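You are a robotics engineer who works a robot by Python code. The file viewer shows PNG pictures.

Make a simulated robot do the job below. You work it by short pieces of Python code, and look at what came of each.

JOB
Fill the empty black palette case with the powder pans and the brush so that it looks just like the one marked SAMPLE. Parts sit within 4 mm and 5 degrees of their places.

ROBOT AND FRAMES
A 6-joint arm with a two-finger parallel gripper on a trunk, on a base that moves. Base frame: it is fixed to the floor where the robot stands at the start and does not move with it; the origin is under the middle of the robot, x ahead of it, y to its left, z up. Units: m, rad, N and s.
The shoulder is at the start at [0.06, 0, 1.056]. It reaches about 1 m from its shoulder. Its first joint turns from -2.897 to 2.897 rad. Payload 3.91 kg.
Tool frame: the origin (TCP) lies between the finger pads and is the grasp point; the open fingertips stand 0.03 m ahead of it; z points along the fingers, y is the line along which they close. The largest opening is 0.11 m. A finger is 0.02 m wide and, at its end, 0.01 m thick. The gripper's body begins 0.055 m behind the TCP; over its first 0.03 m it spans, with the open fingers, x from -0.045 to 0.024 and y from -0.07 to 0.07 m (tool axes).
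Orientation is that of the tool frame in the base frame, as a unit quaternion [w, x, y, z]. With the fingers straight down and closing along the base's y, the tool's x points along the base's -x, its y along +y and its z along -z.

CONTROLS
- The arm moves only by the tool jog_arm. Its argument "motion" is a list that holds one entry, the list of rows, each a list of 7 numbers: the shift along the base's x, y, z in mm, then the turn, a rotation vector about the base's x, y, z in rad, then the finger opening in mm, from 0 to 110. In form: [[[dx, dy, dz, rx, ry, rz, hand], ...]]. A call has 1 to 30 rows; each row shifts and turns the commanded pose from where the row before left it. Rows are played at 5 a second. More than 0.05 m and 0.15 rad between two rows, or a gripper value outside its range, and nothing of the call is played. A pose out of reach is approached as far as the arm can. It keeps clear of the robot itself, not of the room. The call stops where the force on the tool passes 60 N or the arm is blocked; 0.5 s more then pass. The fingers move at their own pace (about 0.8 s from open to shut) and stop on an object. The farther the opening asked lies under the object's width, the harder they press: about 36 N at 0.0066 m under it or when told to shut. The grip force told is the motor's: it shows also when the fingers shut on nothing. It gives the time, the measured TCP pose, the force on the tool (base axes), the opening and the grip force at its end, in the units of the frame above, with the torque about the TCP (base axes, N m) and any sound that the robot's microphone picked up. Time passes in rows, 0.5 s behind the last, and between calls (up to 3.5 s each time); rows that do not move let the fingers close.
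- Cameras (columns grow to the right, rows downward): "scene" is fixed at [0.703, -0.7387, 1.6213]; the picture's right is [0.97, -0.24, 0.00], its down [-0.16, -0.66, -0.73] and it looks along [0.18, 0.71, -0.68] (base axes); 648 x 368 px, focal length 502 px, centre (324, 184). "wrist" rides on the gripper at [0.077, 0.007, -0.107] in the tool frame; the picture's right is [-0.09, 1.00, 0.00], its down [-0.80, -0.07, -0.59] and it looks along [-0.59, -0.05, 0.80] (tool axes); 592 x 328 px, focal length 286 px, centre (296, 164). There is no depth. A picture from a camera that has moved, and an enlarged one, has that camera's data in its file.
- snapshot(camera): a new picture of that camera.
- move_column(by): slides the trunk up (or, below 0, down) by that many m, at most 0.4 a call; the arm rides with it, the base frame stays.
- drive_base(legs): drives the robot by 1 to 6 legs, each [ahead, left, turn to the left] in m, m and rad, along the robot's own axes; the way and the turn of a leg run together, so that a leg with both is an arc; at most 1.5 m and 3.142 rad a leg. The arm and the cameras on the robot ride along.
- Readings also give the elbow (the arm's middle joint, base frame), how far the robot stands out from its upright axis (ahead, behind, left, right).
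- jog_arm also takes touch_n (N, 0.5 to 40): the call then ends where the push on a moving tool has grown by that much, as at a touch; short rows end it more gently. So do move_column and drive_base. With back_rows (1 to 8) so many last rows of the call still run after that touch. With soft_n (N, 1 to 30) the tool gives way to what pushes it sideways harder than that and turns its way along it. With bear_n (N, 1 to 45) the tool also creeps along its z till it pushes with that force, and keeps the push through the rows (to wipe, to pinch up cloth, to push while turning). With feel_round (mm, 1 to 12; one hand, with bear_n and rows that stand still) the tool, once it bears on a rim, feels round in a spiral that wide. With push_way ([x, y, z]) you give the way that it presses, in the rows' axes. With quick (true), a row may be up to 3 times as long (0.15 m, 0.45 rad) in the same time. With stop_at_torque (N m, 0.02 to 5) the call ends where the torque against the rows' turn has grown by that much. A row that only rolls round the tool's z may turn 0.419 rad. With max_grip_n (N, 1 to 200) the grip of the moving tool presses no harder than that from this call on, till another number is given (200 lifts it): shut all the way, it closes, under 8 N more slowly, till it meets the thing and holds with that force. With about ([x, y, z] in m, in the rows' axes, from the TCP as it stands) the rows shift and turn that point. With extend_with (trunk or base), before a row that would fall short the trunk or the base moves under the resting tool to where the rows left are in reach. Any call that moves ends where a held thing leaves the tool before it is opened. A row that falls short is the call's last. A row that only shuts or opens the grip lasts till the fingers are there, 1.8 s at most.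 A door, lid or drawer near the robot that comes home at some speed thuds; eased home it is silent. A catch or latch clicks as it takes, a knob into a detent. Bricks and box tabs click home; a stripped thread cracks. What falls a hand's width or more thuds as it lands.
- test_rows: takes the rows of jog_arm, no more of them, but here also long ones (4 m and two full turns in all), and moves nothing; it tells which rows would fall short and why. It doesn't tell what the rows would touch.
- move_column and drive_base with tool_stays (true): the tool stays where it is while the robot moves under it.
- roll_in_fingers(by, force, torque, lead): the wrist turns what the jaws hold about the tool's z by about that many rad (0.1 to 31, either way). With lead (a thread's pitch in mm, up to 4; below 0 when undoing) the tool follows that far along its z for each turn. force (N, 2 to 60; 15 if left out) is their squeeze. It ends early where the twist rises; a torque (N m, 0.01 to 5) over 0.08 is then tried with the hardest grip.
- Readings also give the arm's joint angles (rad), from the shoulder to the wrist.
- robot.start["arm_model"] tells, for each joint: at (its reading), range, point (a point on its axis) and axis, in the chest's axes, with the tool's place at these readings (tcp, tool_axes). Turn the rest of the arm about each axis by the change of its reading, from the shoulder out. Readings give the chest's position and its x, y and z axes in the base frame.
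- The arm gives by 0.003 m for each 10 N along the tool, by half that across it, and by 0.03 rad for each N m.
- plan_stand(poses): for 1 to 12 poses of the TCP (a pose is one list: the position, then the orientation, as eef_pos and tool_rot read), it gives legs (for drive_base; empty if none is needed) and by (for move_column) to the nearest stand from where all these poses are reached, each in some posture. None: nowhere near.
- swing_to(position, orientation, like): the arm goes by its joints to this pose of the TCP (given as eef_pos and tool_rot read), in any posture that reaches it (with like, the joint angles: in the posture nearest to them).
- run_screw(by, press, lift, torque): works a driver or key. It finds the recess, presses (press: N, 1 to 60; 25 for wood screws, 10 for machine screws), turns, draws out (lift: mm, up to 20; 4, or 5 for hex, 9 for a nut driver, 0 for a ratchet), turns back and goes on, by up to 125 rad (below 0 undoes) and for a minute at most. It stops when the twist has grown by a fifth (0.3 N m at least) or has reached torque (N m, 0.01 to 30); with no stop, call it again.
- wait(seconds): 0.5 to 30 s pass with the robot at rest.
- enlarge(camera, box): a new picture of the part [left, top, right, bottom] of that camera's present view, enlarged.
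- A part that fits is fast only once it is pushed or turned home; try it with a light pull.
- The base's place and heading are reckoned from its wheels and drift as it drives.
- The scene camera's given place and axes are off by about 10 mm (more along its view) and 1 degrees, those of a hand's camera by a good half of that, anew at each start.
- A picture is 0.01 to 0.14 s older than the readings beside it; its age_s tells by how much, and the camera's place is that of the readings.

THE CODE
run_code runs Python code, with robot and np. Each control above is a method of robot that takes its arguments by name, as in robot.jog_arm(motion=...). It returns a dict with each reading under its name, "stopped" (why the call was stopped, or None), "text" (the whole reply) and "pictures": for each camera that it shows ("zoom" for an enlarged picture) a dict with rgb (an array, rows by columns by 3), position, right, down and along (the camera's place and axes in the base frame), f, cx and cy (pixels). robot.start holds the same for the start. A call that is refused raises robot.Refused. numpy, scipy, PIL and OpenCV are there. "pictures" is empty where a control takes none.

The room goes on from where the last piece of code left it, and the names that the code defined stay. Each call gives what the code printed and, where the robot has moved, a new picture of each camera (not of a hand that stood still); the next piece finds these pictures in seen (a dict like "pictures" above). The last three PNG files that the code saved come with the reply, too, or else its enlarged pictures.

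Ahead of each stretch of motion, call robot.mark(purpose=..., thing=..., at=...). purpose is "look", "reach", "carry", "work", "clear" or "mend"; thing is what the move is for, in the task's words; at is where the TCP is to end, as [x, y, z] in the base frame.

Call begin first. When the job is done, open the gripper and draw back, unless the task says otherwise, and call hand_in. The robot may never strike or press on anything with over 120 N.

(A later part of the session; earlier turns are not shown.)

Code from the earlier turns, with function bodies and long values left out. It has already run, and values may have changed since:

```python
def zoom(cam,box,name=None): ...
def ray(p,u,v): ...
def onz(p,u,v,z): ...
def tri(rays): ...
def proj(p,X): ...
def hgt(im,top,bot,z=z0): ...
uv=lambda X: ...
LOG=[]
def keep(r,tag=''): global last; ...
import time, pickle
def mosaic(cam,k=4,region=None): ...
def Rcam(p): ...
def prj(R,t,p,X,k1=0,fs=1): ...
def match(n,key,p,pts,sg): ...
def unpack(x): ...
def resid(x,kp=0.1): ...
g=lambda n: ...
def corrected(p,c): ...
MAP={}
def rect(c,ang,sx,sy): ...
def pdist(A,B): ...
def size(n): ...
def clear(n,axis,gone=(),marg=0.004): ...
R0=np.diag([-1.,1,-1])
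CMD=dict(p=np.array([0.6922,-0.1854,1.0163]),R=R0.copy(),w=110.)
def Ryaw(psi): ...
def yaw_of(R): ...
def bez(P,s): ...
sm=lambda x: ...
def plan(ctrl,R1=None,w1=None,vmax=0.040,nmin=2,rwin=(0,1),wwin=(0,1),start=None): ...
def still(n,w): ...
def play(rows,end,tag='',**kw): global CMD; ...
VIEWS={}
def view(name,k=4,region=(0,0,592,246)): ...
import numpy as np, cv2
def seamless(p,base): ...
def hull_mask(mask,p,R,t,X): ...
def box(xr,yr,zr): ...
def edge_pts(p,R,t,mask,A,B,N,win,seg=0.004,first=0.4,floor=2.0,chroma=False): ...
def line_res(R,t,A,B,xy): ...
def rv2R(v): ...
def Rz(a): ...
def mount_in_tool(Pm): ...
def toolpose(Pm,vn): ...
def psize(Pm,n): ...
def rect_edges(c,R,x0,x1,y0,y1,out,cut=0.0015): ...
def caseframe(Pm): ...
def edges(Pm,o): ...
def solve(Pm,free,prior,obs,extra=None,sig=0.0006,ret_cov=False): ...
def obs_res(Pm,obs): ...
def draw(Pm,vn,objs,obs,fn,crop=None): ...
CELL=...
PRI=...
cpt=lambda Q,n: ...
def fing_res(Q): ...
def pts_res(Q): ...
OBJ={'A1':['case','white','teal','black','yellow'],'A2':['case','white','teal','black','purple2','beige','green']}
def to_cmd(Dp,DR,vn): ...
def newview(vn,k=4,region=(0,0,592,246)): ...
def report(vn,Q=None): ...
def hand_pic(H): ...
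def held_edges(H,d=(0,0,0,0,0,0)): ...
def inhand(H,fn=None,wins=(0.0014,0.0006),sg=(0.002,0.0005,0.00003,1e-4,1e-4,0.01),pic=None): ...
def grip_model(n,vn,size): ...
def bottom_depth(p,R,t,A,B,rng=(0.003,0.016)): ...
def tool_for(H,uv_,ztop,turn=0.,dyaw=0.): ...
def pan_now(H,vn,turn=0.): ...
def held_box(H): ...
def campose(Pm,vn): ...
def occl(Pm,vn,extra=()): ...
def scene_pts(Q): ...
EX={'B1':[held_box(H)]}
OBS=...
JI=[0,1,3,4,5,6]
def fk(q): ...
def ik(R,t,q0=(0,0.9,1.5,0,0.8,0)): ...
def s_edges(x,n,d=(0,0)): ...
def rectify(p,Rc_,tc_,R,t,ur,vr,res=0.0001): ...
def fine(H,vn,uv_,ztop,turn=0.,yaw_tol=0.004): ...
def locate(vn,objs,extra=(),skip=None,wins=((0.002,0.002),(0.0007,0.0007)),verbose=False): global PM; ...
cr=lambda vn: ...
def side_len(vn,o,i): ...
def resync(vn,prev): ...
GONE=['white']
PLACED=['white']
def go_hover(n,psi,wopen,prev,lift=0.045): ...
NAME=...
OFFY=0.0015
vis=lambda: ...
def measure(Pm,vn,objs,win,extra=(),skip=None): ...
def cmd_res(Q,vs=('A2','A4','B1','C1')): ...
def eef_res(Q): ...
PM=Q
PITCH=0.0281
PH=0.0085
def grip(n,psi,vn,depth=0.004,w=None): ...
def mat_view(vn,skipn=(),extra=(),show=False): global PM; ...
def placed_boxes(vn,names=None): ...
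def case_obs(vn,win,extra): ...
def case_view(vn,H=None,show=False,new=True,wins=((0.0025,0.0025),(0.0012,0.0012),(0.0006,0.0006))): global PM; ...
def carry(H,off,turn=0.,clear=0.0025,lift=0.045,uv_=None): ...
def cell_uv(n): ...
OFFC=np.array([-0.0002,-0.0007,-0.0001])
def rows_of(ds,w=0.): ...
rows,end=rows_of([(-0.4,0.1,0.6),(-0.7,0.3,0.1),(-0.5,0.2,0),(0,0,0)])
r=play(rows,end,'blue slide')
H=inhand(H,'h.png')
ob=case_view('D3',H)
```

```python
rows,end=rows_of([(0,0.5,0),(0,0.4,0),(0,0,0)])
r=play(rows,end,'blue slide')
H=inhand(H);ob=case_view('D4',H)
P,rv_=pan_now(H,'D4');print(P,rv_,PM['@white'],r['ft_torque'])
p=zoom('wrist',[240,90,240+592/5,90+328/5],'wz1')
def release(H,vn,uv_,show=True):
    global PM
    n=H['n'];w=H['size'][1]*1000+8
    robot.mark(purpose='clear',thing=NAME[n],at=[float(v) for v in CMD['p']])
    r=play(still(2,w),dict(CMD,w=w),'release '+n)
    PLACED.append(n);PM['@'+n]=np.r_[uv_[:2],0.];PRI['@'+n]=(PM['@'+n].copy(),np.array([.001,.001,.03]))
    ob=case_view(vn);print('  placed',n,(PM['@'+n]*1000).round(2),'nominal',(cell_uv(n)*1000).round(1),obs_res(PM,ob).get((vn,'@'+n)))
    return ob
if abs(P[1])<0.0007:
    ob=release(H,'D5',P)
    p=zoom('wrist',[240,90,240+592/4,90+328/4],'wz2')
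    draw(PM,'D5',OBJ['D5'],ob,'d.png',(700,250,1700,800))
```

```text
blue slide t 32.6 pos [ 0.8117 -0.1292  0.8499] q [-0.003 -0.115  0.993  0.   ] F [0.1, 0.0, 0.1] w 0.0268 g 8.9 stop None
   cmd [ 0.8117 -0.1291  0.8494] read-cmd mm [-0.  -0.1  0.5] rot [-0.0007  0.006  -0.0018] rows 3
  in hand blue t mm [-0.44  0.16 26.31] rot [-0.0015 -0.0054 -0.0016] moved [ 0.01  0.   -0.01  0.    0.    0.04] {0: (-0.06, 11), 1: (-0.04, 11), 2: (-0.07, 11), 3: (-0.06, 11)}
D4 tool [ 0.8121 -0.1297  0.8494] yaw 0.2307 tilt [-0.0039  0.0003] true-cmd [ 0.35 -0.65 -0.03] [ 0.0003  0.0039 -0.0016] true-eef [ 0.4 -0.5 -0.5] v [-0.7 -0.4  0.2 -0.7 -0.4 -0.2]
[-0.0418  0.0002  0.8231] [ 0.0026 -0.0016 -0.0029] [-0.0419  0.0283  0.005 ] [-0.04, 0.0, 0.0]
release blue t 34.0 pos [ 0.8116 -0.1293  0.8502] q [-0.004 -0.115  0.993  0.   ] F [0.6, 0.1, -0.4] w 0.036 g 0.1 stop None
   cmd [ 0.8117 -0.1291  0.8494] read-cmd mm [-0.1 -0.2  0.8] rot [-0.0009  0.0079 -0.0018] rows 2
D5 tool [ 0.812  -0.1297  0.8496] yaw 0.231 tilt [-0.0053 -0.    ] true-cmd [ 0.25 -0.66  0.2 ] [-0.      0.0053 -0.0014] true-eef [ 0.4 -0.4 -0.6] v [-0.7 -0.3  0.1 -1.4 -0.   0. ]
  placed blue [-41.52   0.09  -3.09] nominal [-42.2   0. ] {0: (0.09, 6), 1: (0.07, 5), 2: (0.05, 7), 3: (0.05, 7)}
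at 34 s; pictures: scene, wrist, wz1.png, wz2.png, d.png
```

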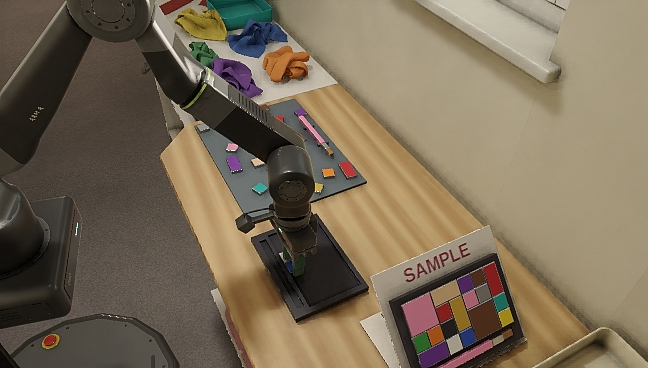

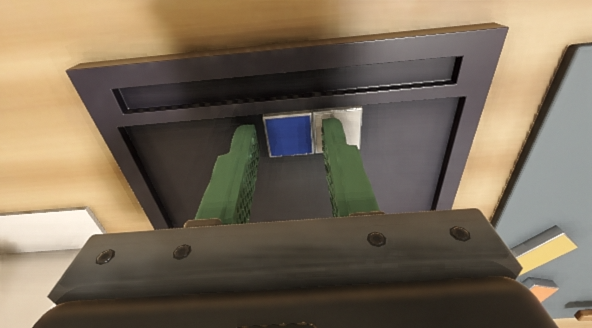

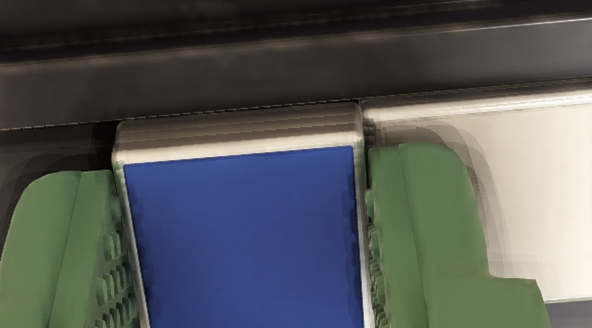

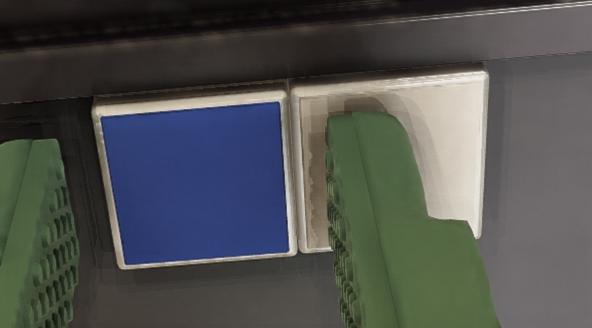

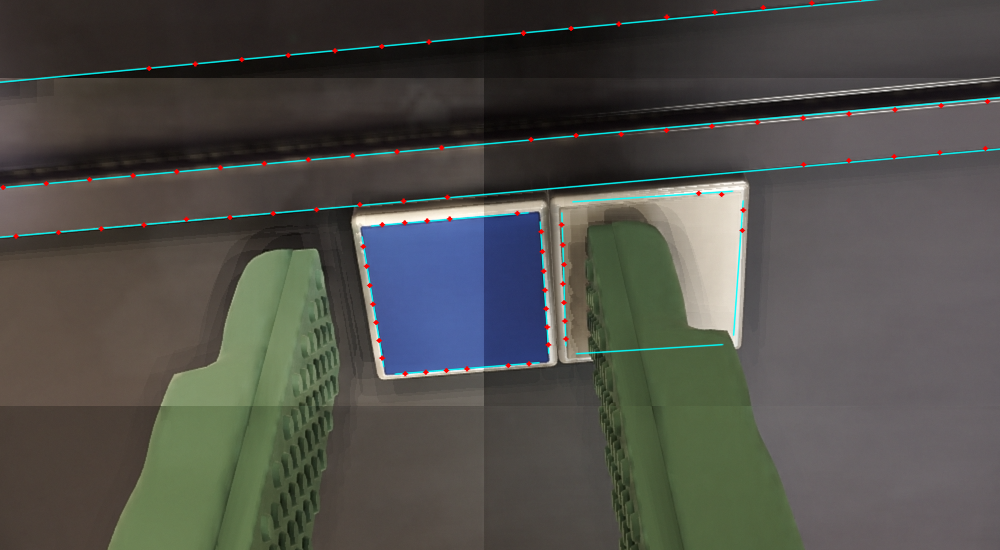

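```python
def solve(Pm,free,prior,obs,extra=None,sig=0.0006,ret_cov=False,iters=25):
    """robust Gauss-Newton; only the residuals that a parameter touches are differenced"""
    keys=list(free);Q=dict(Pm);idx=np.cumsum([0]+[len(Pm[k]) for k in keys]);N=idx[-1]
    def deps(o):
        vn,ob,i,xy=o
        d={'scene'} if VIEWS[vn].get('scene') else {'mount','v_'+vn}
        return d|({'case','dims','z'} if ob=='case' else {ob,'case','z','pan'} if ob[0]=='@' else {ob,'z','pan'})
    D=[deps(o) for o in obs];oi=np.cumsum([0]+[len(o[3]) for o in obs]);wt=np.concatenate([np.full(len(o[3]),1/np.sqrt(max(len(o[3])/6,1))) for o in obs]+[np.zeros(0)])
    def ev(Q,sel):
        cp={};ed={};out={}
        for j in sel:
            vn,o,i,xy=obs[j]
            if vn not in cp:cp[vn]=campose(Q,vn)
            if o not in ed:ed[o]=edges(Q,o)
            out[j]=line_res(*cp[vn],ed[o][i][0],ed[o][i][1],xy)/sig
        return out
    def oth(Q):
        r=[(Q[k]-prior[k][0])/prior[k][1] for k in keys if k in prior]
        if extra:r.append(extra(Q))
        return np.concatenate(r+[np.zeros(0)])
    for it in range(iters):
        e=ev(Q,range(len(obs)));e0=np.concatenate([e[j] for j in range(len(obs))]+[np.zeros(0)]);r0=oth(Q)
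        if it<2 or it%8==0:
            J=np.zeros((len(e0),N));J2=np.zeros((len(r0),N))
            for a,k in enumerate(keys):
                sel=[j for j in range(len(obs)) if k in D[j]]
                for b in range(len(Q[k])):
                    Q2=dict(Q);v=np.array(Q[k],float);v[b]+=1e-6;Q2[k]=v
                    for j,x in ev(Q2,sel).items():J[oi[j]:oi[j+1],idx[a]+b]=(x-e[j])/1e-6
                    J2[:,idx[a]+b]=(oth(Q2)-r0)/1e-6
        sc=max(1,8/2**it);w=wt**2/(1+(e0/sc)**2)
        A=J.T@(J*w[:,None])+J2.T@J2+np.eye(N)*1.0;dx=-np.linalg.solve(A,J.T@(w*e0)+J2.T@r0)
        for a,k in enumerate(keys):Q[k]=Q[k]+dx[idx[a]:idx[a+1]]
        if it>4 and np.abs(dx).max()<3e-6:break
    if ret_cov:
        sd=np.sqrt(np.diag(np.linalg.inv(A)));return Q,{k:sd[idx[i]:idx[i+1]] for i,k in enumerate(keys)}
    return Q
WV=['A1','A2','A3','A4','B1','B2','B4','B5','C1','C2','D1','D2','D3','D5']
CV=['A2','A4','B1','C1','C2','D1']
def zcon(Q):
    z=Q['z'];return np.array([(z[2]-z[0]-0.0004)/0.00025,(z[2]-z[1]-0.003)/0.0003,(toolpose(Q,'D2')[1][2]-0.030-z[2])/0.0004])
def global_ba(show=False):
    global PM
    obs=[]
    for v in WV:
        ob=[o for o in OBS[v] if 'white' not in o[1]] if v[0] not in 'AB' and v!='C1' else measure(PM,v,[o for o in OBJ[v] if o!='white'],(0.0007,0.0007),EX.get(v,()))
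        obs+=ob
    objs=sorted({o[1] for o in obs}-{'case'});pri=dict(PRI)
    for n in objs:pri[n]=(PM[n].copy(),np.array([.005,.005,.1]))
    free=['mount','z','pan','case','dims','tip','off']+['v_'+v for v in WV]+objs
    Q,sd=solve(PM,free,pri,obs,lambda Q:np.r_[fing_res(Q),cmd_res(Q,CV),eef_res(Q),zcon(Q)],ret_cov=True)
    for k in free[:7]:print(k,Q[k],sd[k])
    print('z constraints',zcon(Q),{n:(Q[n]*1000).round(2) for n in objs if n[0]=='@'})
    if show:
        for k,v in obs_res(Q,obs).items():print(k,v)
    return Q,sd
t0=time.time();Q,sd=global_ba();print(time.time()-t0)
for v in WV:report(v,Q)
```

```text
mount [ 0.0021 -0.0021 -0.0083  0.0082  0.0096  0.0063] [0.0002 0.0002 0.0005 0.0006 0.0007 0.0008]
z [0.8179 0.8157 0.8186] [0.0004 0.0004 0.0004]
pan [0.028  0.0029] [0.0001 0.0001]
case [ 0.8529 -0.1197  0.2353] [0.0004 0.0002 0.0008]
dims [0.0561 0.0984 0.0656 0.0898 0.1095 0.0635 0.0781 0.0913] [0.0001 0.0001 0.0001 0.0001 0.0001 0.0001 0.0001 0.0001]
tip [0.0096 0.001  0.03  ] [0.0002 0.0002 0.0003]
off [-0.0003 -0.0002 -0.    ] [0.0003 0.0003 0.0002]
z constraints [ 0.9162 -0.6184 -0.0135] {'@blue': array([-41.72,   0.04,  -2.72])}
4.483608961105347
A1 tool [ 0.692  -0.1853  1.0157] yaw 0.0009 tilt [-0.0035  0.0024] true-cmd [-0.24  0.06 -0.62] [0.0024 0.0035 0.0009] true-eef [ 0.4 -0.1 -0.1] v [ 0.1 -0.1 -0.1  0.2  1.  -0. ]
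A2 tool [0.7832 0.0437 0.9021] yaw 0.23 tilt [-0.0056 -0.0005] true-cmd [-2.04 -0.1   0.07] [-0.0005  0.0056  0.0007] true-eef [0.1 0.  0.1] v [-0.5 -0.3 -0.5 -1.1  0.8 -0.6]
A3 tool [0.7812 0.0484 0.8556] yaw 0.2152 tilt [0.0051 0.003 ] true-cmd [-1.45  1.23 -0.32] [0.0026 0.0004 0.003 ] true-eef [0.3 1.2 0.5] v [-0.6 -0.9  0.7  0.4  0.5  2.4]
A4 tool [0.7815 0.0463 0.8434] yaw 0.2097 tilt [-0.0055 -0.0018] true-cmd [-0.88  0.31  0.13] [ 0.0007  0.0053 -0.0001] true-eef [-0.6  0.1  1. ] v [ 0.2 -0.3 -0.1 -1.   0.9 -1.3]
B1 tool [ 0.8065 -0.1035  0.8531] yaw 0.2406 tilt [-0.0017 -0.0059] true-cmd [-0.13 -0.64 -0.11] [-0.0034  0.0015  0.0025] true-eef [-0.   0.7  0. ] v [ 0.5 -0.1 -0.4 -0.4 -0.8 -0.5]
B2 tool [ 0.806  -0.1015  0.8493] yaw 0.2406 tilt [-0.0001 -0.0057] true-cmd [-0.15 -0.7  -0.07] [-0.0032 -0.0001  0.0024] true-eef [-0.2  0.9  1.5] v [ 0.6 -0.5 -1.  -0.  -0.1 -1.3]
B4 tool [ 0.8072 -0.1016  0.8437] yaw 0.2408 tilt [-0.0004 -0.0048] true-cmd [-0.14 -0.67 -0.03] [-0.0023  0.0003  0.0027] true-eef [-0.3  1.3  0.1] v [ 0.9  0.3  0.1  1.4 -1.2 -0.6]
B5 tool [ 0.8069 -0.1024  0.8439] yaw 0.2403 tilt [-0.0011 -0.0067] true-cmd [ 0.54 -0.98 -0.04] [-0.0042  0.0009  0.0021] true-eef [-1.1  0.4  0.2] v [-0.2 -0.4  0.3 -0.8  1.9  0.8]
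C1 tool [0.7277 0.3408 0.8557] yaw 0.4461 tilt [-0.0007  0.0013] true-cmd [ 0.56 -0.52 -0.05] [ 0.0013  0.0007 -0.004 ] true-eef [0.6 0.5 0.2] v [-0.1  0.1 -0.9 -0.4 -0.  -0.4]
C2 tool [0.7254 0.3408 0.8441] yaw 0.4646 tilt [-0.0043 -0.0027] true-cmd [ 0.1  -0.62  0.14] [-0.0026  0.0043  0.0046] true-eef [ 0.3 -0.2  0.3] v [-0.2  0.4 -0.6  1.2  0.7  0.6]
D1 tool [ 0.814  -0.1301  0.8551] yaw 0.2308 tilt [-0.0036 -0.0002] true-cmd [ 0.41  0.11 -0.31] [-0.0002  0.0036 -0.0015] true-eef [ 0.2 -0.2 -0.2] v [ 0.7 -0.5 -0.5 -1.5 -0.3 -1.2]
D2 tool [ 0.8135 -0.1305  0.8485] yaw 0.2305 tilt [-0.0035  0.0014] true-cmd [-0.15 -0.31 -0.15] [ 0.0014  0.0035 -0.0018] true-eef [-0.9  0.3  0. ] v [ 0.3 -0.2  0.1 -0.1 -0.9  0.6]
D3 tool [ 0.812  -0.131   0.8491] yaw 0.2306 tilt [-0.0029  0.001 ] true-cmd [ 0.12 -1.1  -0.35] [ 0.001   0.0029 -0.0017] true-eef [-0.5 -0.2  0.9] v [ 0.  -0.2 -0.2 -0.3 -0.7 -0.2]
D5 tool [ 0.812  -0.1296  0.8496] yaw 0.2309 tilt [-0.0054  0.0004] true-cmd [ 0.26 -0.55  0.21] [ 0.0004  0.0054 -0.0015] true-eef [ 0.4 -0.3 -0.6] v [-0.7 -0.3  0.1 -1.   0.1 -0.1]
at 34 s; pictures: none, as the robot has not moved
```

```python
PM=Q;PITCH=0.028;GAP=0.00045;INS=PM['pan'][1]-GAP;PH=0.0088
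for n in MAP:
    if n not in GONE:PRI[n]=(PM[n].copy(),np.array([.0006,.0006,.01]) if n in sd else np.array([.0015,.0015,.03]))
PRI['@blue']=(PM['@blue'].copy(),np.array([.001,.001,.02]))
PM['@white']=np.array([-0.0421,0.0277,0.]);PRI['@white']=(PM['@white'].copy(),np.array([.001,.001,.02]))
def cell_uv(n):
    r,c,nr,nc=CELL[n];return np.array([(2-r-nr/2)*0.028,(3.5-c-nc/2)*0.028])
def wrap(a): return (a+np.pi)%(2*np.pi)-np.pi
def grasp_size(n,k):
    s=[m*PITCH-GAP for m in MAP[n]['n']];return tuple(s if k%2==0 else s[::-1])
def pick_hover(n,k,vn):
    sz=grasp_size(n,k);psi=wrap(PM[n][2]+k*np.pi/2)
    go_hover(n,psi,round(sz[1]*1000+8),None)
    ob,sn=mat_view(vn);WV.append(vn);CV.append(vn)
    Rt,tt=toolpose(PM,vn);res=obs_res(PM,ob).get((vn,n),{})
    off=Rt.T@(np.r_[PM[n][:2],PM['z'][0]]-tt)
    print('  pan in tool frame mm',(off*1000).round(1),'yaw off',round(wrap(PM[n][2]+k*np.pi/2-yaw_of(Rt)),4),res)
    draw(PM,vn,sn,ob,'d.png',(500,150,1900,900))
    return len(res)>=3 and max(abs(a) for a,b in res.values())<0.4 and np.abs(off[:2]).max()<0.004
def pick_grip(n,k,hv,vn,depth=0.0033):
    r=grip(n,wrap(PM[n][2]+k*np.pi/2),hv,depth)
    sz=grasp_size(n,k);Hb=dict(n=n,size=sz,R=R0.copy(),t=np.array([0,0,0.03-depth]))
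    mat_view(vn,[n],[held_box(Hb)]);WV.append(vn);CV.append(vn)
    H=grip_model(n,vn,sz);x0=H['t'][0];H=inhand(H,'h.png');GONE.append(n)
    print('  grip depth mm',round((0.03-H['t'][2])*1000,2),'x from hover',round(x0*1000,2))
    return H
YC=0.00016
if pick_hover('purple2',0,'E1'):
    H=pick_grip('purple2',0,'E1','E2')
```

```text
hover purple2 t 37.9 pos [0.7369 0.21   0.855 ] q [ 0.003 -0.072  0.997  0.001] F [0.4, -0.3, -0.2] w 0.0642 g 0.1 stop None
   cmd [0.7363 0.2093 0.8559] read-cmd mm [ 0.6  0.7 -0.9] rot [ 0.0024 -0.0058  0.0009] rows 16
E1 tool [0.7367 0.2088 0.8548] yaw 0.1415 tilt [-0.0004  0.0027] true-cmd [ 0.44 -0.54 -1.16] [ 0.0027  0.0004 -0.0018] true-eef [-0.2 -1.2 -0.2] v [-0.7  0.9 -0.5  0.8  2.8  0.9]
  pan in tool frame mm [ 0.6  0.3 36.8] yaw off 0.001 {0: (-0.0, 15), 1: (-0.0, 15), 2: (0.01, 7), 3: (0.01, 7)}
grip purple2 t 40.1 pos [0.7377 0.2083 0.8443] q [-0.001 -0.071  0.997 -0.001] F [0.3, 0.7, 0.5] w 0.0547 g 9.7 stop None
   cmd [0.7356 0.2097 0.8458] read-cmd mm [ 2.1 -1.4 -1.5] rot [-0.0021  0.0019 -0.0011] rows 5
E2 tool [0.7368 0.2089 0.8448] yaw 0.1417 tilt [-0.0017 -0.0017] true-cmd [ 1.13 -0.82 -0.95] [-0.0017  0.0017 -0.0015] true-eef [-0.9  0.6  0.5] v [ 0.4 -0.4 -0.  -0.3  0.6 -0.7]
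  in hand purple2 t mm [ 0.11  0.13 26.91] rot [-0.0014 -0.0019 -0.0017] moved [ 0.48 -0.03 -0.01  0.    0.    1.68] {0: (-0.13, 25), 1: (-0.06, 25), 2: (-0.06, 11), 3: (-0.08, 11)}
  grip depth mm 3.09 x from hover 0.59
at 40 s; pictures: scene, wrist, d.png, h.png
```

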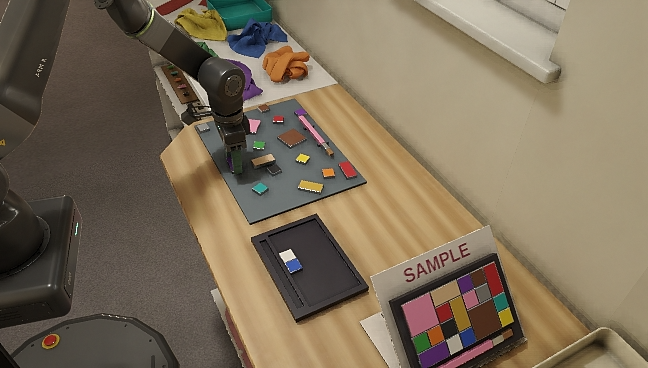

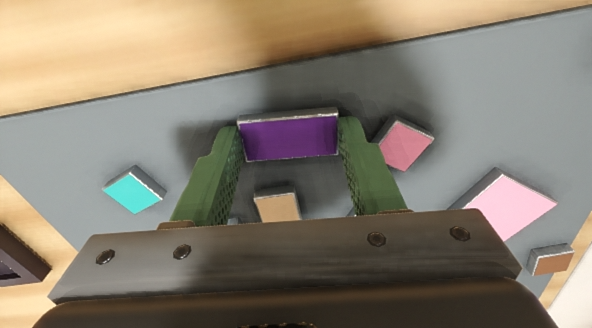

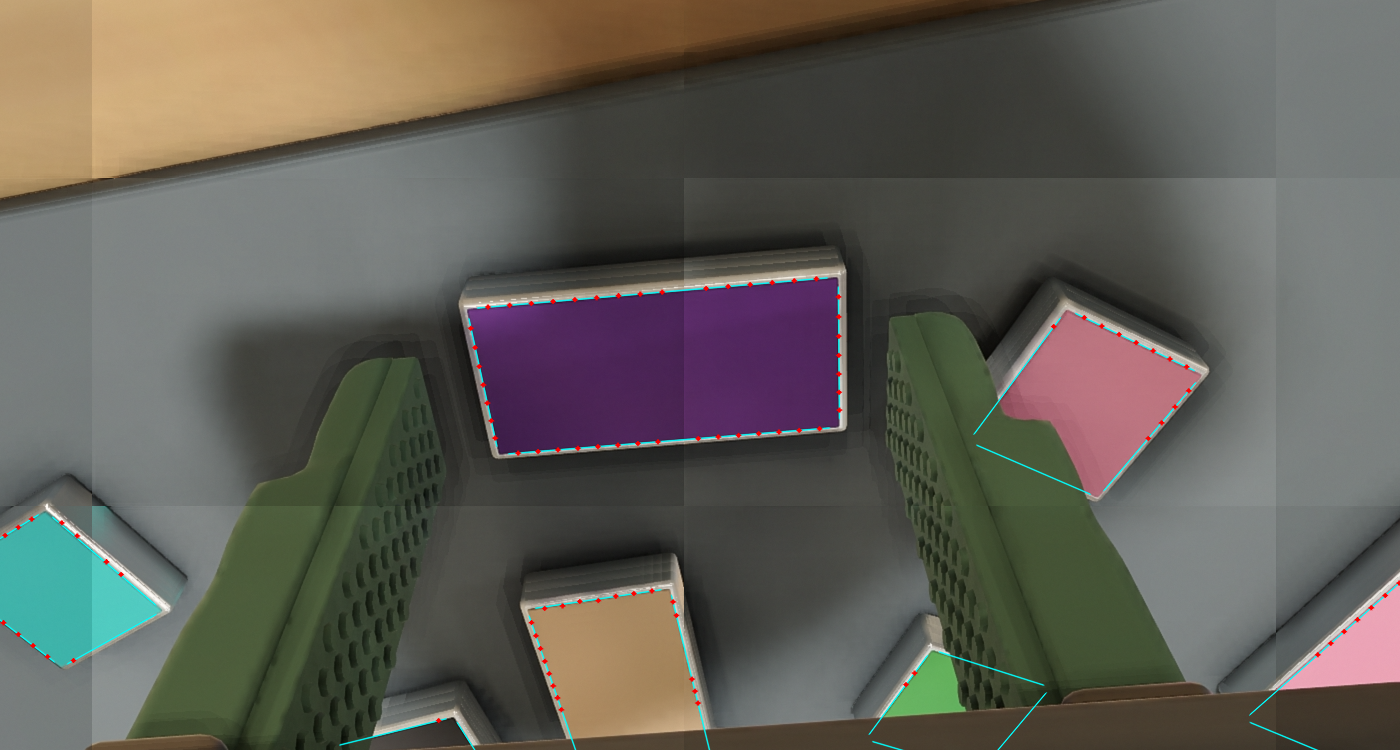

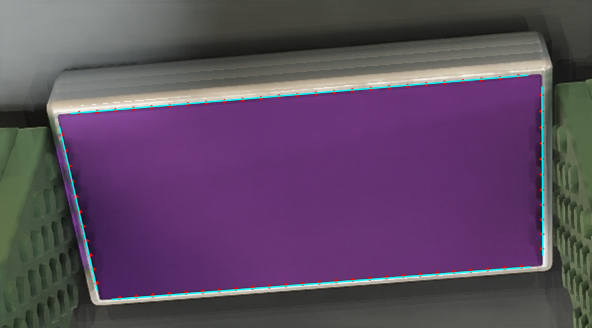

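```python
INS0=INS
_inhand=inhand
def inhand(H,fn=None,fitz=False,**kw):
    global INS
    neutral=H['n'] in('white','gray','black','beige')
    INS=INS0+(0 if neutral else 0.00013)
    G=_inhand(H,fn,sg=(0.002,0.0005,0.0003 if fitz and not neutral else 0.00001,1e-4,1e-4,0.01),**kw);INS=INS0;return G
H=inhand(H,fitz=True)
r=carry(H,(0,0),uv_=np.array([-0.0408,0.0702]))
H=inhand(H,'h.png');ob=case_view('E3',H,True)
print(pan_now(H,'E3'),{n:(PM['@'+n]*1000).round(2) for n in PLACED})
draw(PM,'E3',OBJ['E3'],ob,'d.png',(0,60,1900,900))
```

```text
in hand purple2 t mm [ 0.07  0.13 27.03] rot [-0.0014 -0.0019 -0.0019] moved [ 0.04  0.   -0.11 -0.    0.    0.25] {0: (-0.02, 24), 1: (-0.01, 24), 2: (0.0, 10), 3: (0.01, 10)}
carry purple2 t 43.4 pos [ 0.7964 -0.0605  0.8547] q [ 0.    -0.116  0.993 -0.001] F [0.0, 0.9, 0.6] w 0.0547 g 9.8 stop None
   cmd [ 0.7972 -0.0603  0.857 ] read-cmd mm [-0.8 -0.2 -2.3] rot [-0.002  -0.0002  0.0007] rows 13
  in hand purple2 t mm [ 0.03  0.14 27.03] rot [-0.0014 -0.0019 -0.002 ] moved [ 0.04  0.01 -0.   -0.    0.    0.07] {0: (-0.01, 24), 1: (-0.01, 24), 2: (-0.01, 10), 3: (-0.01, 10)}
('E3', 'case') {1: (-0.0, 29), 2: (-0.01, 6), 3: (-0.08, 12), 5: (-0.0, 28), 6: (-0.0, 5), 7: (-0.08, 12), 8: (0.01, 27), 9: (-0.0, 22)}
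('E3', '@white') {1: (-0.01, 7), 3: (-0.01, 3)}
('E3', '@blue') {0: (0.05, 4), 1: (0.02, 6), 2: (0.03, 3), 3: (0.02, 5)}
E3 tool [ 0.7975 -0.0611  0.8547] yaw 0.2323 tilt [-0.0012  0.0005] true-cmd [ 0.27 -0.77 -2.29] [0.0005 0.0012 0.0004] true-eef [ 1.1 -0.6 -0. ] v [ 0.1  0.1 -0.8  0.2  1.2  0.3]
(array([-0.0403,  0.0701,  0.8277]), array([ 0.0022, -0.0009, -0.001 ])) {'white': array([-41.68,  27.58, -10.73]), 'blue': array([-41.8 ,  -0.21,  -3.08])}
at 43 s; pictures: scene, wrist, h.png, d.png
```

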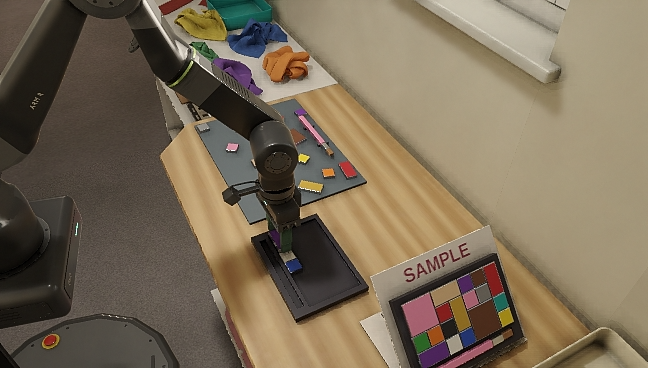

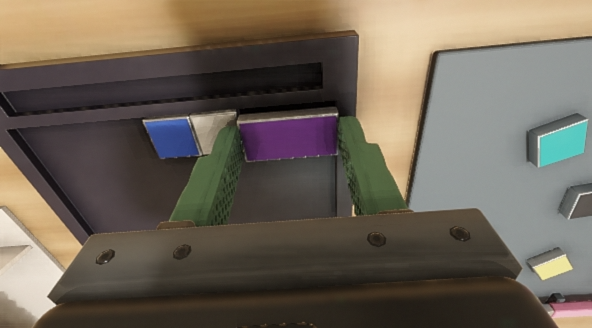

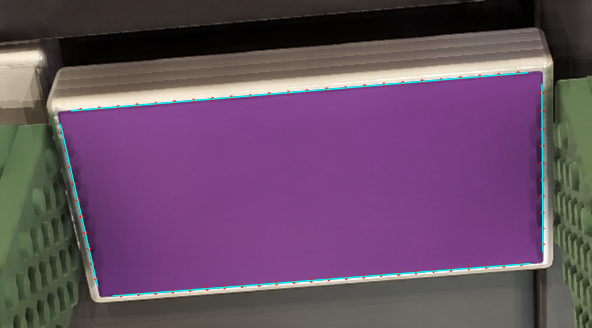

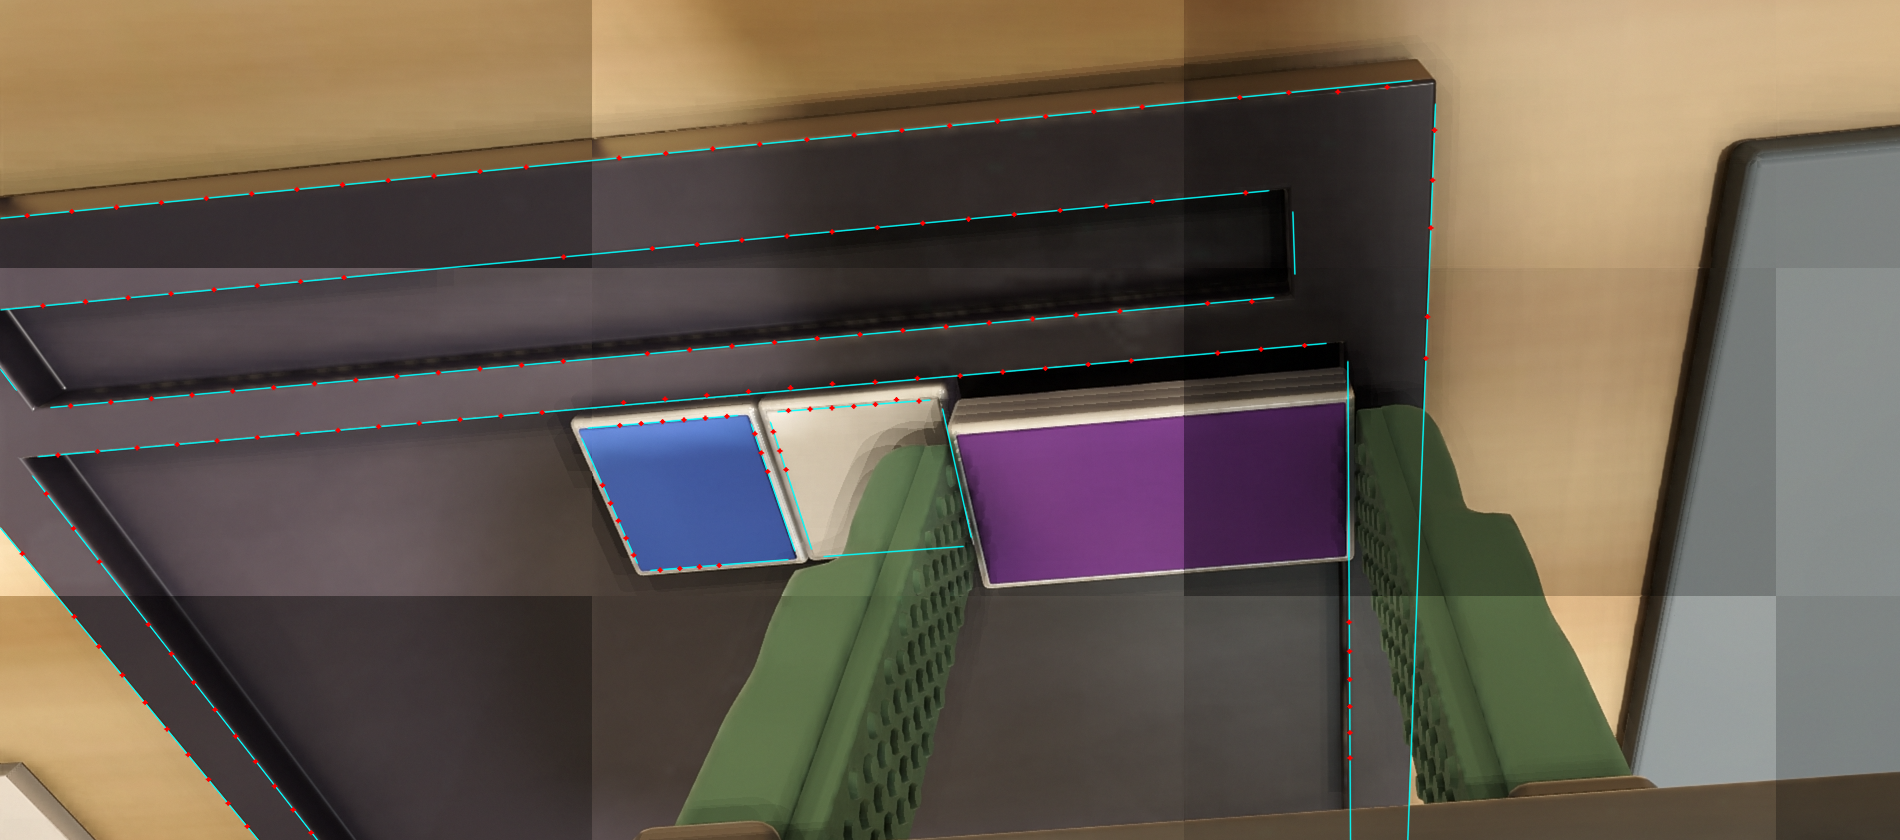

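```python
for l in LOG:
    r=l['r'];qc=ik(l['cmd']['R'],l['cmd']['p'])
    print(l['tag'].ljust(16),r['time'],((np.array(r['eef_pos'])-l['cmd']['p'])*1000).round(1),((np.array(r['joint angles'])[JI]-qc)*1000).round(1),r['chest position'],r['trunk travel left (down, up)'],r['robot x, y, heading'])
print(last['text'])
```

```text
over white       5.3 [-2.2 -0.1  0. ] [-0.3 -3.1  7.7 -0.1 -0.8  0.1] [0.223, -0.0011, 1.0555] [-0.471, 0.069] [0.2181, -0.0056, 0.001]
hover white      6.6 [-1.7  0.1 -0.8] [-3.3 -3.9 10.5  1.2 -8.3 -4.1] [0.223, -0.0011, 1.0555] [-0.471, 0.069] [0.2181, -0.0056, 0.001]
grip white       8.8 [-0.2  0.2 -0.9] [-0.9 -2.3  6.   0.6  1.4  0.2] [0.2231, -0.0011, 1.0555] [-0.471, 0.069] [0.2182, -0.0056, 0.001]
white over case  11.2 [-0.1 -1.3 -0.1] [-0.9 -3.8  7.4 -5.7 -3.8  1. ] [0.2235, -0.0026, 1.0556] [-0.471, 0.069] [0.2181, -0.0056, 0.001]
white down       12.5 [-0.6 -1.   2.3] [ -2.1 -11.4   9.   -6.6   1.1   2.2] [0.2235, -0.0026, 1.0556] [-0.471, 0.069] [0.2182, -0.0056, 0.001]
white down       14.0 [-0.7 -1.2  3.2] [ -1.5 -13.5   9.2  -6.6   3.1   1.5] [0.2235, -0.0026, 1.0556] [-0.471, 0.069] [0.2182, -0.0056, 0.001]
white down       16.3 [-0.6 -1.9  3.2] [ -1.1 -10.6   9.6  -6.6   0.8   1.1] [0.2235, -0.0026, 1.0556] [-0.471, 0.069] [0.2182, -0.0056, 0.001]
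white to wall    17.0 [ 1.7 -1.4 -0.3] [-0.1 -2.6  3.6 -6.6 -2.2  0.2] [0.2235, -0.0027, 1.0556] [-0.471, 0.069] [0.2182, -0.0056, 0.001]
release white    17.8 [ 1.5 -1.4 -0.7] [-0.1 -1.6  3.6 -5.6 -2.2  0.2] [0.2235, -0.0026, 1.0556] [-0.471, 0.069] [0.2181, -0.0056, 0.001]
hover blue       21.7 [-0.1 -1.  -0.3] [ 1.2 -2.7  6.1  0.1 -4.5  2.2] [0.2245, 0.0002, 1.0556] [-0.471, 0.069] [0.2181, -0.0056, 0.001]
grip blue        23.9 [-0.2 -0.4 -0.2] [ 0.7 -2.8  5.1  0.1  3.5 -6.4] [0.2245, 0.0003, 1.0556] [-0.471, 0.069] [0.2182, -0.0056, 0.001]
carry blue       28.6 [ 0.2  0.3 -0.1] [-1.1 -1.8  2.1 -2.3  2.5  1.1] [0.2241, -0.0011, 1.0562] [-0.471, 0.069] [0.2182, -0.0056, 0.001]
blue down        30.9 [ 0.8 -0.6  4.5] [  0.9 -10.8   3.2  -0.3   9.4  -0.9] [0.2241, -0.0012, 1.0562] [-0.471, 0.069] [0.2182, -0.0056, 0.001]
blue slide       31.9 [ 0.6 -0.9 -1.2] [ 0.9 -1.4  2.1 -0.3  1.  -1. ] [0.2242, -0.0012, 1.0562] [-0.471, 0.069] [0.2182, -0.0056, 0.001]
blue slide       32.6 [-0.  -0.1  0.5] [ 0.4 -0.8  0.7 -2.3  1.9 -0.5] [0.2241, -0.0011, 1.0562] [-0.471, 0.069] [0.2181, -0.0056, 0.001]
release blue     34.0 [-0.1 -0.2  0.8] [ 0.4 -0.8  0.7 -0.3  3.9 -0.5] [0.2241, -0.0011, 1.0562] [-0.471, 0.069] [0.2182, -0.0056, 0.001]
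hover purple2    37.9 [ 0.6  0.7 -0.9] [  1.5  -0.1   6.6   0.  -11.6  -0.9] [0.2234, -0.001, 1.0557] [-0.471, 0.069] [0.2181, -0.0056, 0.001]
grip purple2     40.1 [ 2.1 -1.4 -1.5] [ 2.8  1.   3.  -2.  -2.3 -0.2] [0.2235, -0.0009, 1.0557] [-0.471, 0.069] [0.2182, -0.0056, 0.001]
carry purple2    43.4 [-0.8 -0.2 -2.3] [-0.   2.9  3.8 -0.2 -5.9 -1.5] [0.2236, -0.0015, 1.0547] [-0.471, 0.069] [0.2182, -0.0056, 0.001]
time: 43.4
eef_pos: [0.7964, -0.0605, 0.8547]
tool_rot: [0.0, -0.116, 0.993, -0.001]
ft_force: [0.0, 0.9, 0.6]
mean force: [-0.21, 0.05, 0.12]
ft_torque: [0.0, 0.01, -0.03]
grip_width: 0.0547
gripper_force: 9.8
joint angles: [-0.009, 0.908, 0.0, 1.494, 0.0, 0.74, -0.223]
elbow: [0.5909, 0.0012, 1.3593]
joints allow a turn about the tool's z of: [3.142, -2.793]
trunk travel left (down, up): [-0.471, 0.069]
robot x, y, heading: [0.2182, -0.0056, 0.001]
stands out: [0.623, 0.28, 0.28, 0.28]
chest position: [0.2236, -0.0015, 1.0547]
chest axes: [[1.0, 0.0016, -0.0015], [-0.0016, 1.0, 0.0], [0.0015, 0.0, 1.0]]
at 43 s; pictures: none, as the robot has not moved
```

```python
def path_rows(P0,wps,step=1.8,w=0.,dyaw=0.):
    """rows through waypoints (u,v,z in mm); each leg takes as few even rows as fit"""
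    ds=[];cur=np.array(P0,float)
    for q in wps:
        n=int(q[3]) if len(q)>3 else max(1,int(np.ceil(np.linalg.norm(np.array(q[:3])-cur)/step)));d=(np.array(q[:3],float)-cur)/n
        ds+=[list(d)+[0.] for _ in range(n)];cur=np.array(q[:3],float)
    ds[0][3]=dyaw
    return rows_of(ds+[[0,0,0,0]]*2,w)
def state(H,vn,turn=0.):
    P,rv_=pan_now(H,vn,turn);tt=toolpose(PM,vn)[1]
    zb=(P[2]-PH-PM['z'][2])*1000;tip=(tt[2]-0.03-PM['z'][2])*1000
    print('  pan u,v',(P[:2]*1000).round(2),'foot over tops',round(zb,2),'tips over tops',round(tip,2),'rot',rv_.round(4),'meanF',last.get('mean force'),'T',last['ft_torque'])
    return np.r_[P[:2]*1000,zb],tip,rv_
def insert(H,vn,A,B,C,vn2,turn=0.,tipgap=0.7,touch=5):
    """A: place while passing the pan tops; B: while passing the rim; C: final place (mm)"""
    S,tip,rv_=state(H,vn,turn);zf=S[2]-tip+tipgap
    A=S[:2] if A is None else np.array(A,float);B=A if B is None else np.array(B,float);C=np.array(C,float);wps=[]
    if S[2]>1.6:wps.append((*A,0.8))
    wps.append((*A,-1.2))
    if np.abs(B-A).max()>0.05:wps+=[(*B,-1.8,2 if np.abs(B-A).max()>0.9 else 1)]
    wps+=[(*B,max(-4.2,zf+0.3)),(*(B+(C-B)*0.3),zf,1),(*(B+(C-B)*0.75),zf,1),(*C,zf,1)]
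    rows,end=path_rows(S,wps,dyaw=-rv_[2] if abs(rv_[2])>0.006 else 0.)
    off=toolpose(PM,vn)[1]-CMD['p']
    r=play(rows,end,'insert '+H['n'],touch_n=touch)
    H=inhand(H);ob=case_view(vn2,H)
    if r['stopped']:CMD['p']=toolpose(PM,vn2)[1]-off;VIEWS[vn2]['cmd']=dict(CMD)
    S,tip,rv_=state(H,vn2,turn)
    zoom('wrist',[196,85,196+592/3,85+328/3],'wz1')
    return H,S,tip
H,S,tip=insert(H,'E3',None,(-40.7,69.5),(-42.5,70.6),'E4')
print({n:(PM['@'+n]*1000).round(2) for n in PLACED})
```

```text
pan u,v [-40.3   70.09] foot over tops 0.31 tips over tops 6.14 rot [ 0.0022 -0.0009 -0.001 ] meanF [-0.21, 0.05, 0.12] T [0.0, 0.01, -0.03]
insert purple2 t 45.4 pos [ 0.7953 -0.0621  0.8512] q [ 0.    -0.116  0.993 -0.001] F [-0.4, 0.9, 0.6] w 0.0547 g 9.0 stop None
   cmd [ 0.795  -0.0604  0.8515] read-cmd mm [ 0.3 -1.7 -0.3] rot [-0.002  -0.0002  0.0007] rows 9
  in hand purple2 t mm [ 0.03  0.13 27.03] rot [-0.0014 -0.0019 -0.0019] moved [ 0.   -0.01 -0.   -0.    0.   -0.07] {0: (-0.01, 24), 1: (-0.01, 24), 2: (0.0, 10), 3: (-0.0, 10)}
E4 tool [ 0.7957 -0.0607  0.8516] yaw 0.2328 tilt [-0.0019  0.0026] true-cmd [ 0.75 -0.37  0.06] [0.0026 0.0019 0.0009] true-eef [0.4 1.4 0.4] v [-0.6  0.6 -1.4  1.3  1.4  0.7]
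  pan u,v [-41.94  70.93] foot over tops -2.78 tips over tops 3.05 rot [ 0.0044 -0.0007 -0.0006] meanF [0.42, -0.4, 0.24] T [0.01, -0.03, -0.01]
{'white': array([-41.68,  27.51,   7.01]), 'blue': array([-41.74,  -0.42,  -2.99])}
at 45 s; pictures: scene, wrist, wz1.png
```

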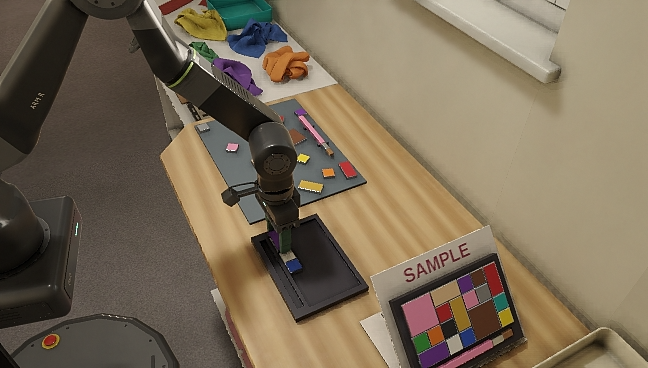

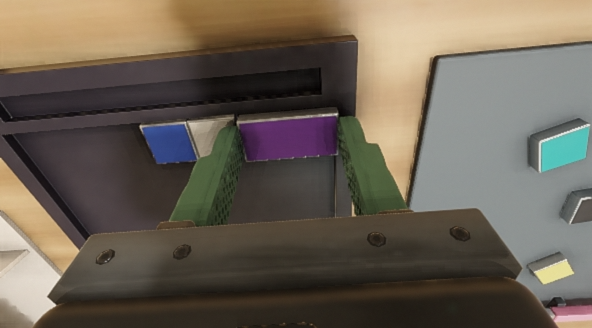

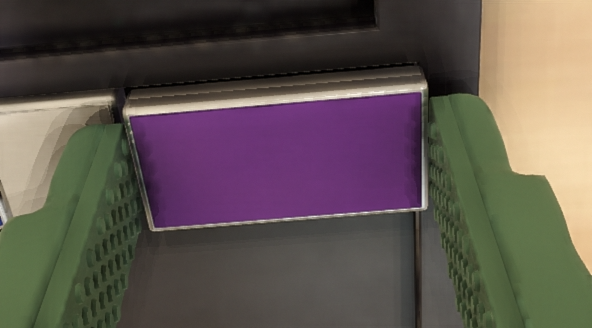

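```python
print(last['chest position'],((np.array(last['joint angles'])[JI]-ik(CMD['R'],CMD['p']))*1000).round(1))
def nudge(H,vn,wps,vn2,turn=0.,touch=5,dyaw=0.):
    S,tip,rv_=state(H,vn,turn);rows,end=path_rows(S,wps,dyaw=dyaw);off=toolpose(PM,vn)[1]-CMD['p']
    r=play(rows,end,'seat '+H['n'],touch_n=touch)
    H=inhand(H);ob=case_view(vn2,H)
    if r['stopped']:CMD['p']=toolpose(PM,vn2)[1]-off;VIEWS[vn2]['cmd']=dict(CMD)
    S,tip,rv_=state(H,vn2,turn);zoom('wrist',[196,85,196+592/3,85+328/3],'wz1')
    print(last['chest position'],((np.array(last['joint angles'])[JI]-ik(CMD['R'],CMD['p']))*1000).round(1))
    return H,S,tip
H,S,tip=nudge(H,'E4',[(-41.2,70.0,-2.6,1),(-41.1,69.9,-3.4,1),(-41.2,69.9,-4.7,1),(-41.8,70.1,-5.1,1),(-42.5,70.4,-5.1,1)],'E5')
print({n:(PM['@'+n]*1000).round(2) for n in PLACED})
```

```text
[0.2236, -0.0016, 1.0547] [-0.  -1.7  3.2 -2.3 -0.8 -0.6]
  pan u,v [-41.94  70.93] foot over tops -2.78 tips over tops 3.05 rot [ 0.0044 -0.0007 -0.0006] meanF [0.42, -0.4, 0.24] T [0.01, -0.03, -0.01]
seat purple2 t 47.0 pos [ 0.795  -0.0603  0.848 ] q [ 0.001 -0.119  0.993 -0.001] F [3.1, 1.9, 2.5] w 0.0547 g 9.3 stop None
   cmd [ 0.7945 -0.061   0.8492] read-cmd mm [ 0.5  0.7 -1.2] rot [-0.0018 -0.0022  0.0067] rows 7
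  in hand purple2 t mm [ 0.03  0.14 27.03] rot [-0.0014 -0.0019 -0.0021] moved [-0.    0.01 -0.   -0.    0.    0.15] {0: (-0.01, 24), 1: (-0.01, 24), 2: (-0.01, 10), 3: (-0.01, 10)}
E5 tool [ 0.7958 -0.0613  0.8481] yaw 0.2333 tilt [ 0.0017 -0.0015] true-cmd [ 1.25 -0.33 -1.08] [-0.0015 -0.0017  0.0014] true-eef [ 0.8 -1.   0.1] v [-0.3 -0.2  0.3 -1.3 -0.4  0.3]
  pan u,v [-41.94  70.19] foot over tops -6.24 tips over tops -0.41 rot [-0.0004 -0.0032  0.    ] meanF [1.94, -0.44, 1.69] T [-0.03, -0.08, 0.05]
[0.2237, -0.0015, 1.0547] [ 0.7 -0.7  4.1 -2.3 -6.5 -0.3]
{'white': array([-41.7 ,  27.77,  -9.22]), 'blue': array([-41.8 ,  -0.17,  -4.05])}
at 47 s; pictures: scene, wrist, wz1.png
```

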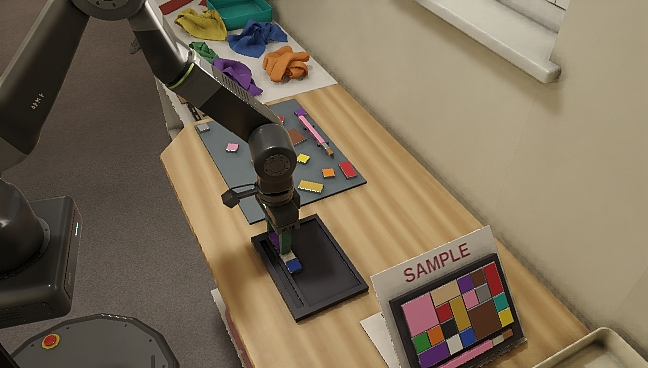

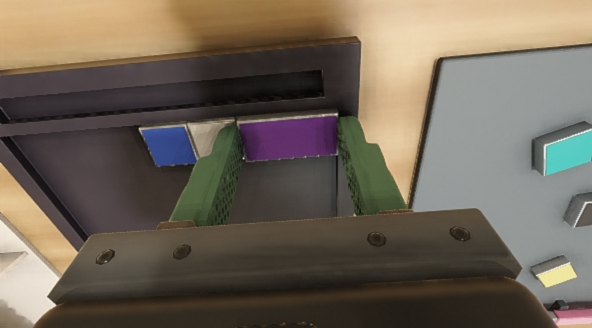

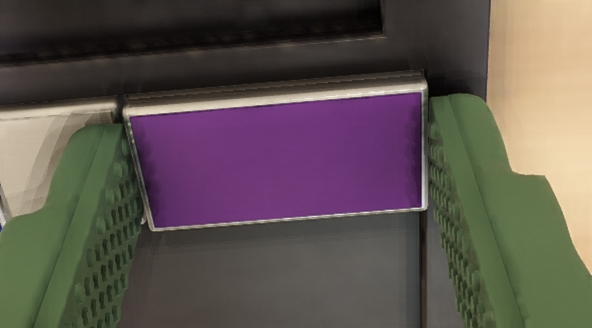

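```python
def release(H,vn,S,tip,turn=0.,back=(0,0)):
    n=H['n'];w=round(last['grip_width']*1000+5.5,1)
    robot.mark(purpose='clear',thing=NAME[n],at=[float(v) for v in CMD['p']])
    rows=[];end=dict(CMD)
    if tip<0.35:
        rows,end=rows_of([(back[0],back[1],min(0.8-tip,1.3)),(0,0,0)])
    r=play(rows+still(2,w),dict(end,w=w),'release '+n)
    PLACED.append(n);PM['@'+n]=np.r_[S[:2]/1000,0.];PRI['@'+n]=(PM['@'+n].copy(),np.array([.001,.001,.03]))
    ob=case_view(vn);WV.append(vn)
    print('  placed',n,(PM['@'+n]*1000).round(2),'nominal',(cell_uv(n)*1000).round(1),obs_res(PM,ob).get((vn,'@'+n)))
    for m in PLACED:PRI['@'+m]=(PM['@'+m].copy(),np.array([.0007,.0007,.012]))
    print('  ',{m:tuple(float(v) for v in (PM['@'+m]*1000).round(1)) for m in PLACED})
    zoom('wrist',[196,75,196+592/3,75+328/3],'wz2')
    return ob
ob=release(H,'E6',S,tip)
```

```text
release purple2 t 48.1 pos [ 0.7948 -0.061   0.8487] q [ 0.001 -0.119  0.993 -0.001] F [0.4, 0.5, -0.6] w 0.0599 g 0.0 stop None
   cmd [ 0.7945 -0.061   0.8504] read-cmd mm [ 0.3  0.  -1.7] rot [-0.0018 -0.0022  0.0067] rows 4
E6 tool [ 0.7955 -0.0611  0.8494] yaw 0.2325 tilt [ 0.001  -0.0002] true-cmd [ 0.94 -0.08 -1.05] [-0.0002 -0.001   0.0006] true-eef [ 0.7 -0.1  0.7] v [ 1.3 -0.8 -0.2 -1.1 -0.1 -1.1]
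  placed purple2 [-42.02  70.21   1.08] nominal [-42.  70.] {0: (0.03, 15), 1: (0.02, 15), 2: (-0.0, 7), 3: (-0.0, 7)}
   {'white': (-41.7, 27.8, -2.2), 'blue': (-41.8, -0.2, -4.7), 'purple2': (-42.0, 70.2, 1.1)}
at 48 s; pictures: scene, wrist, wz2.png
```

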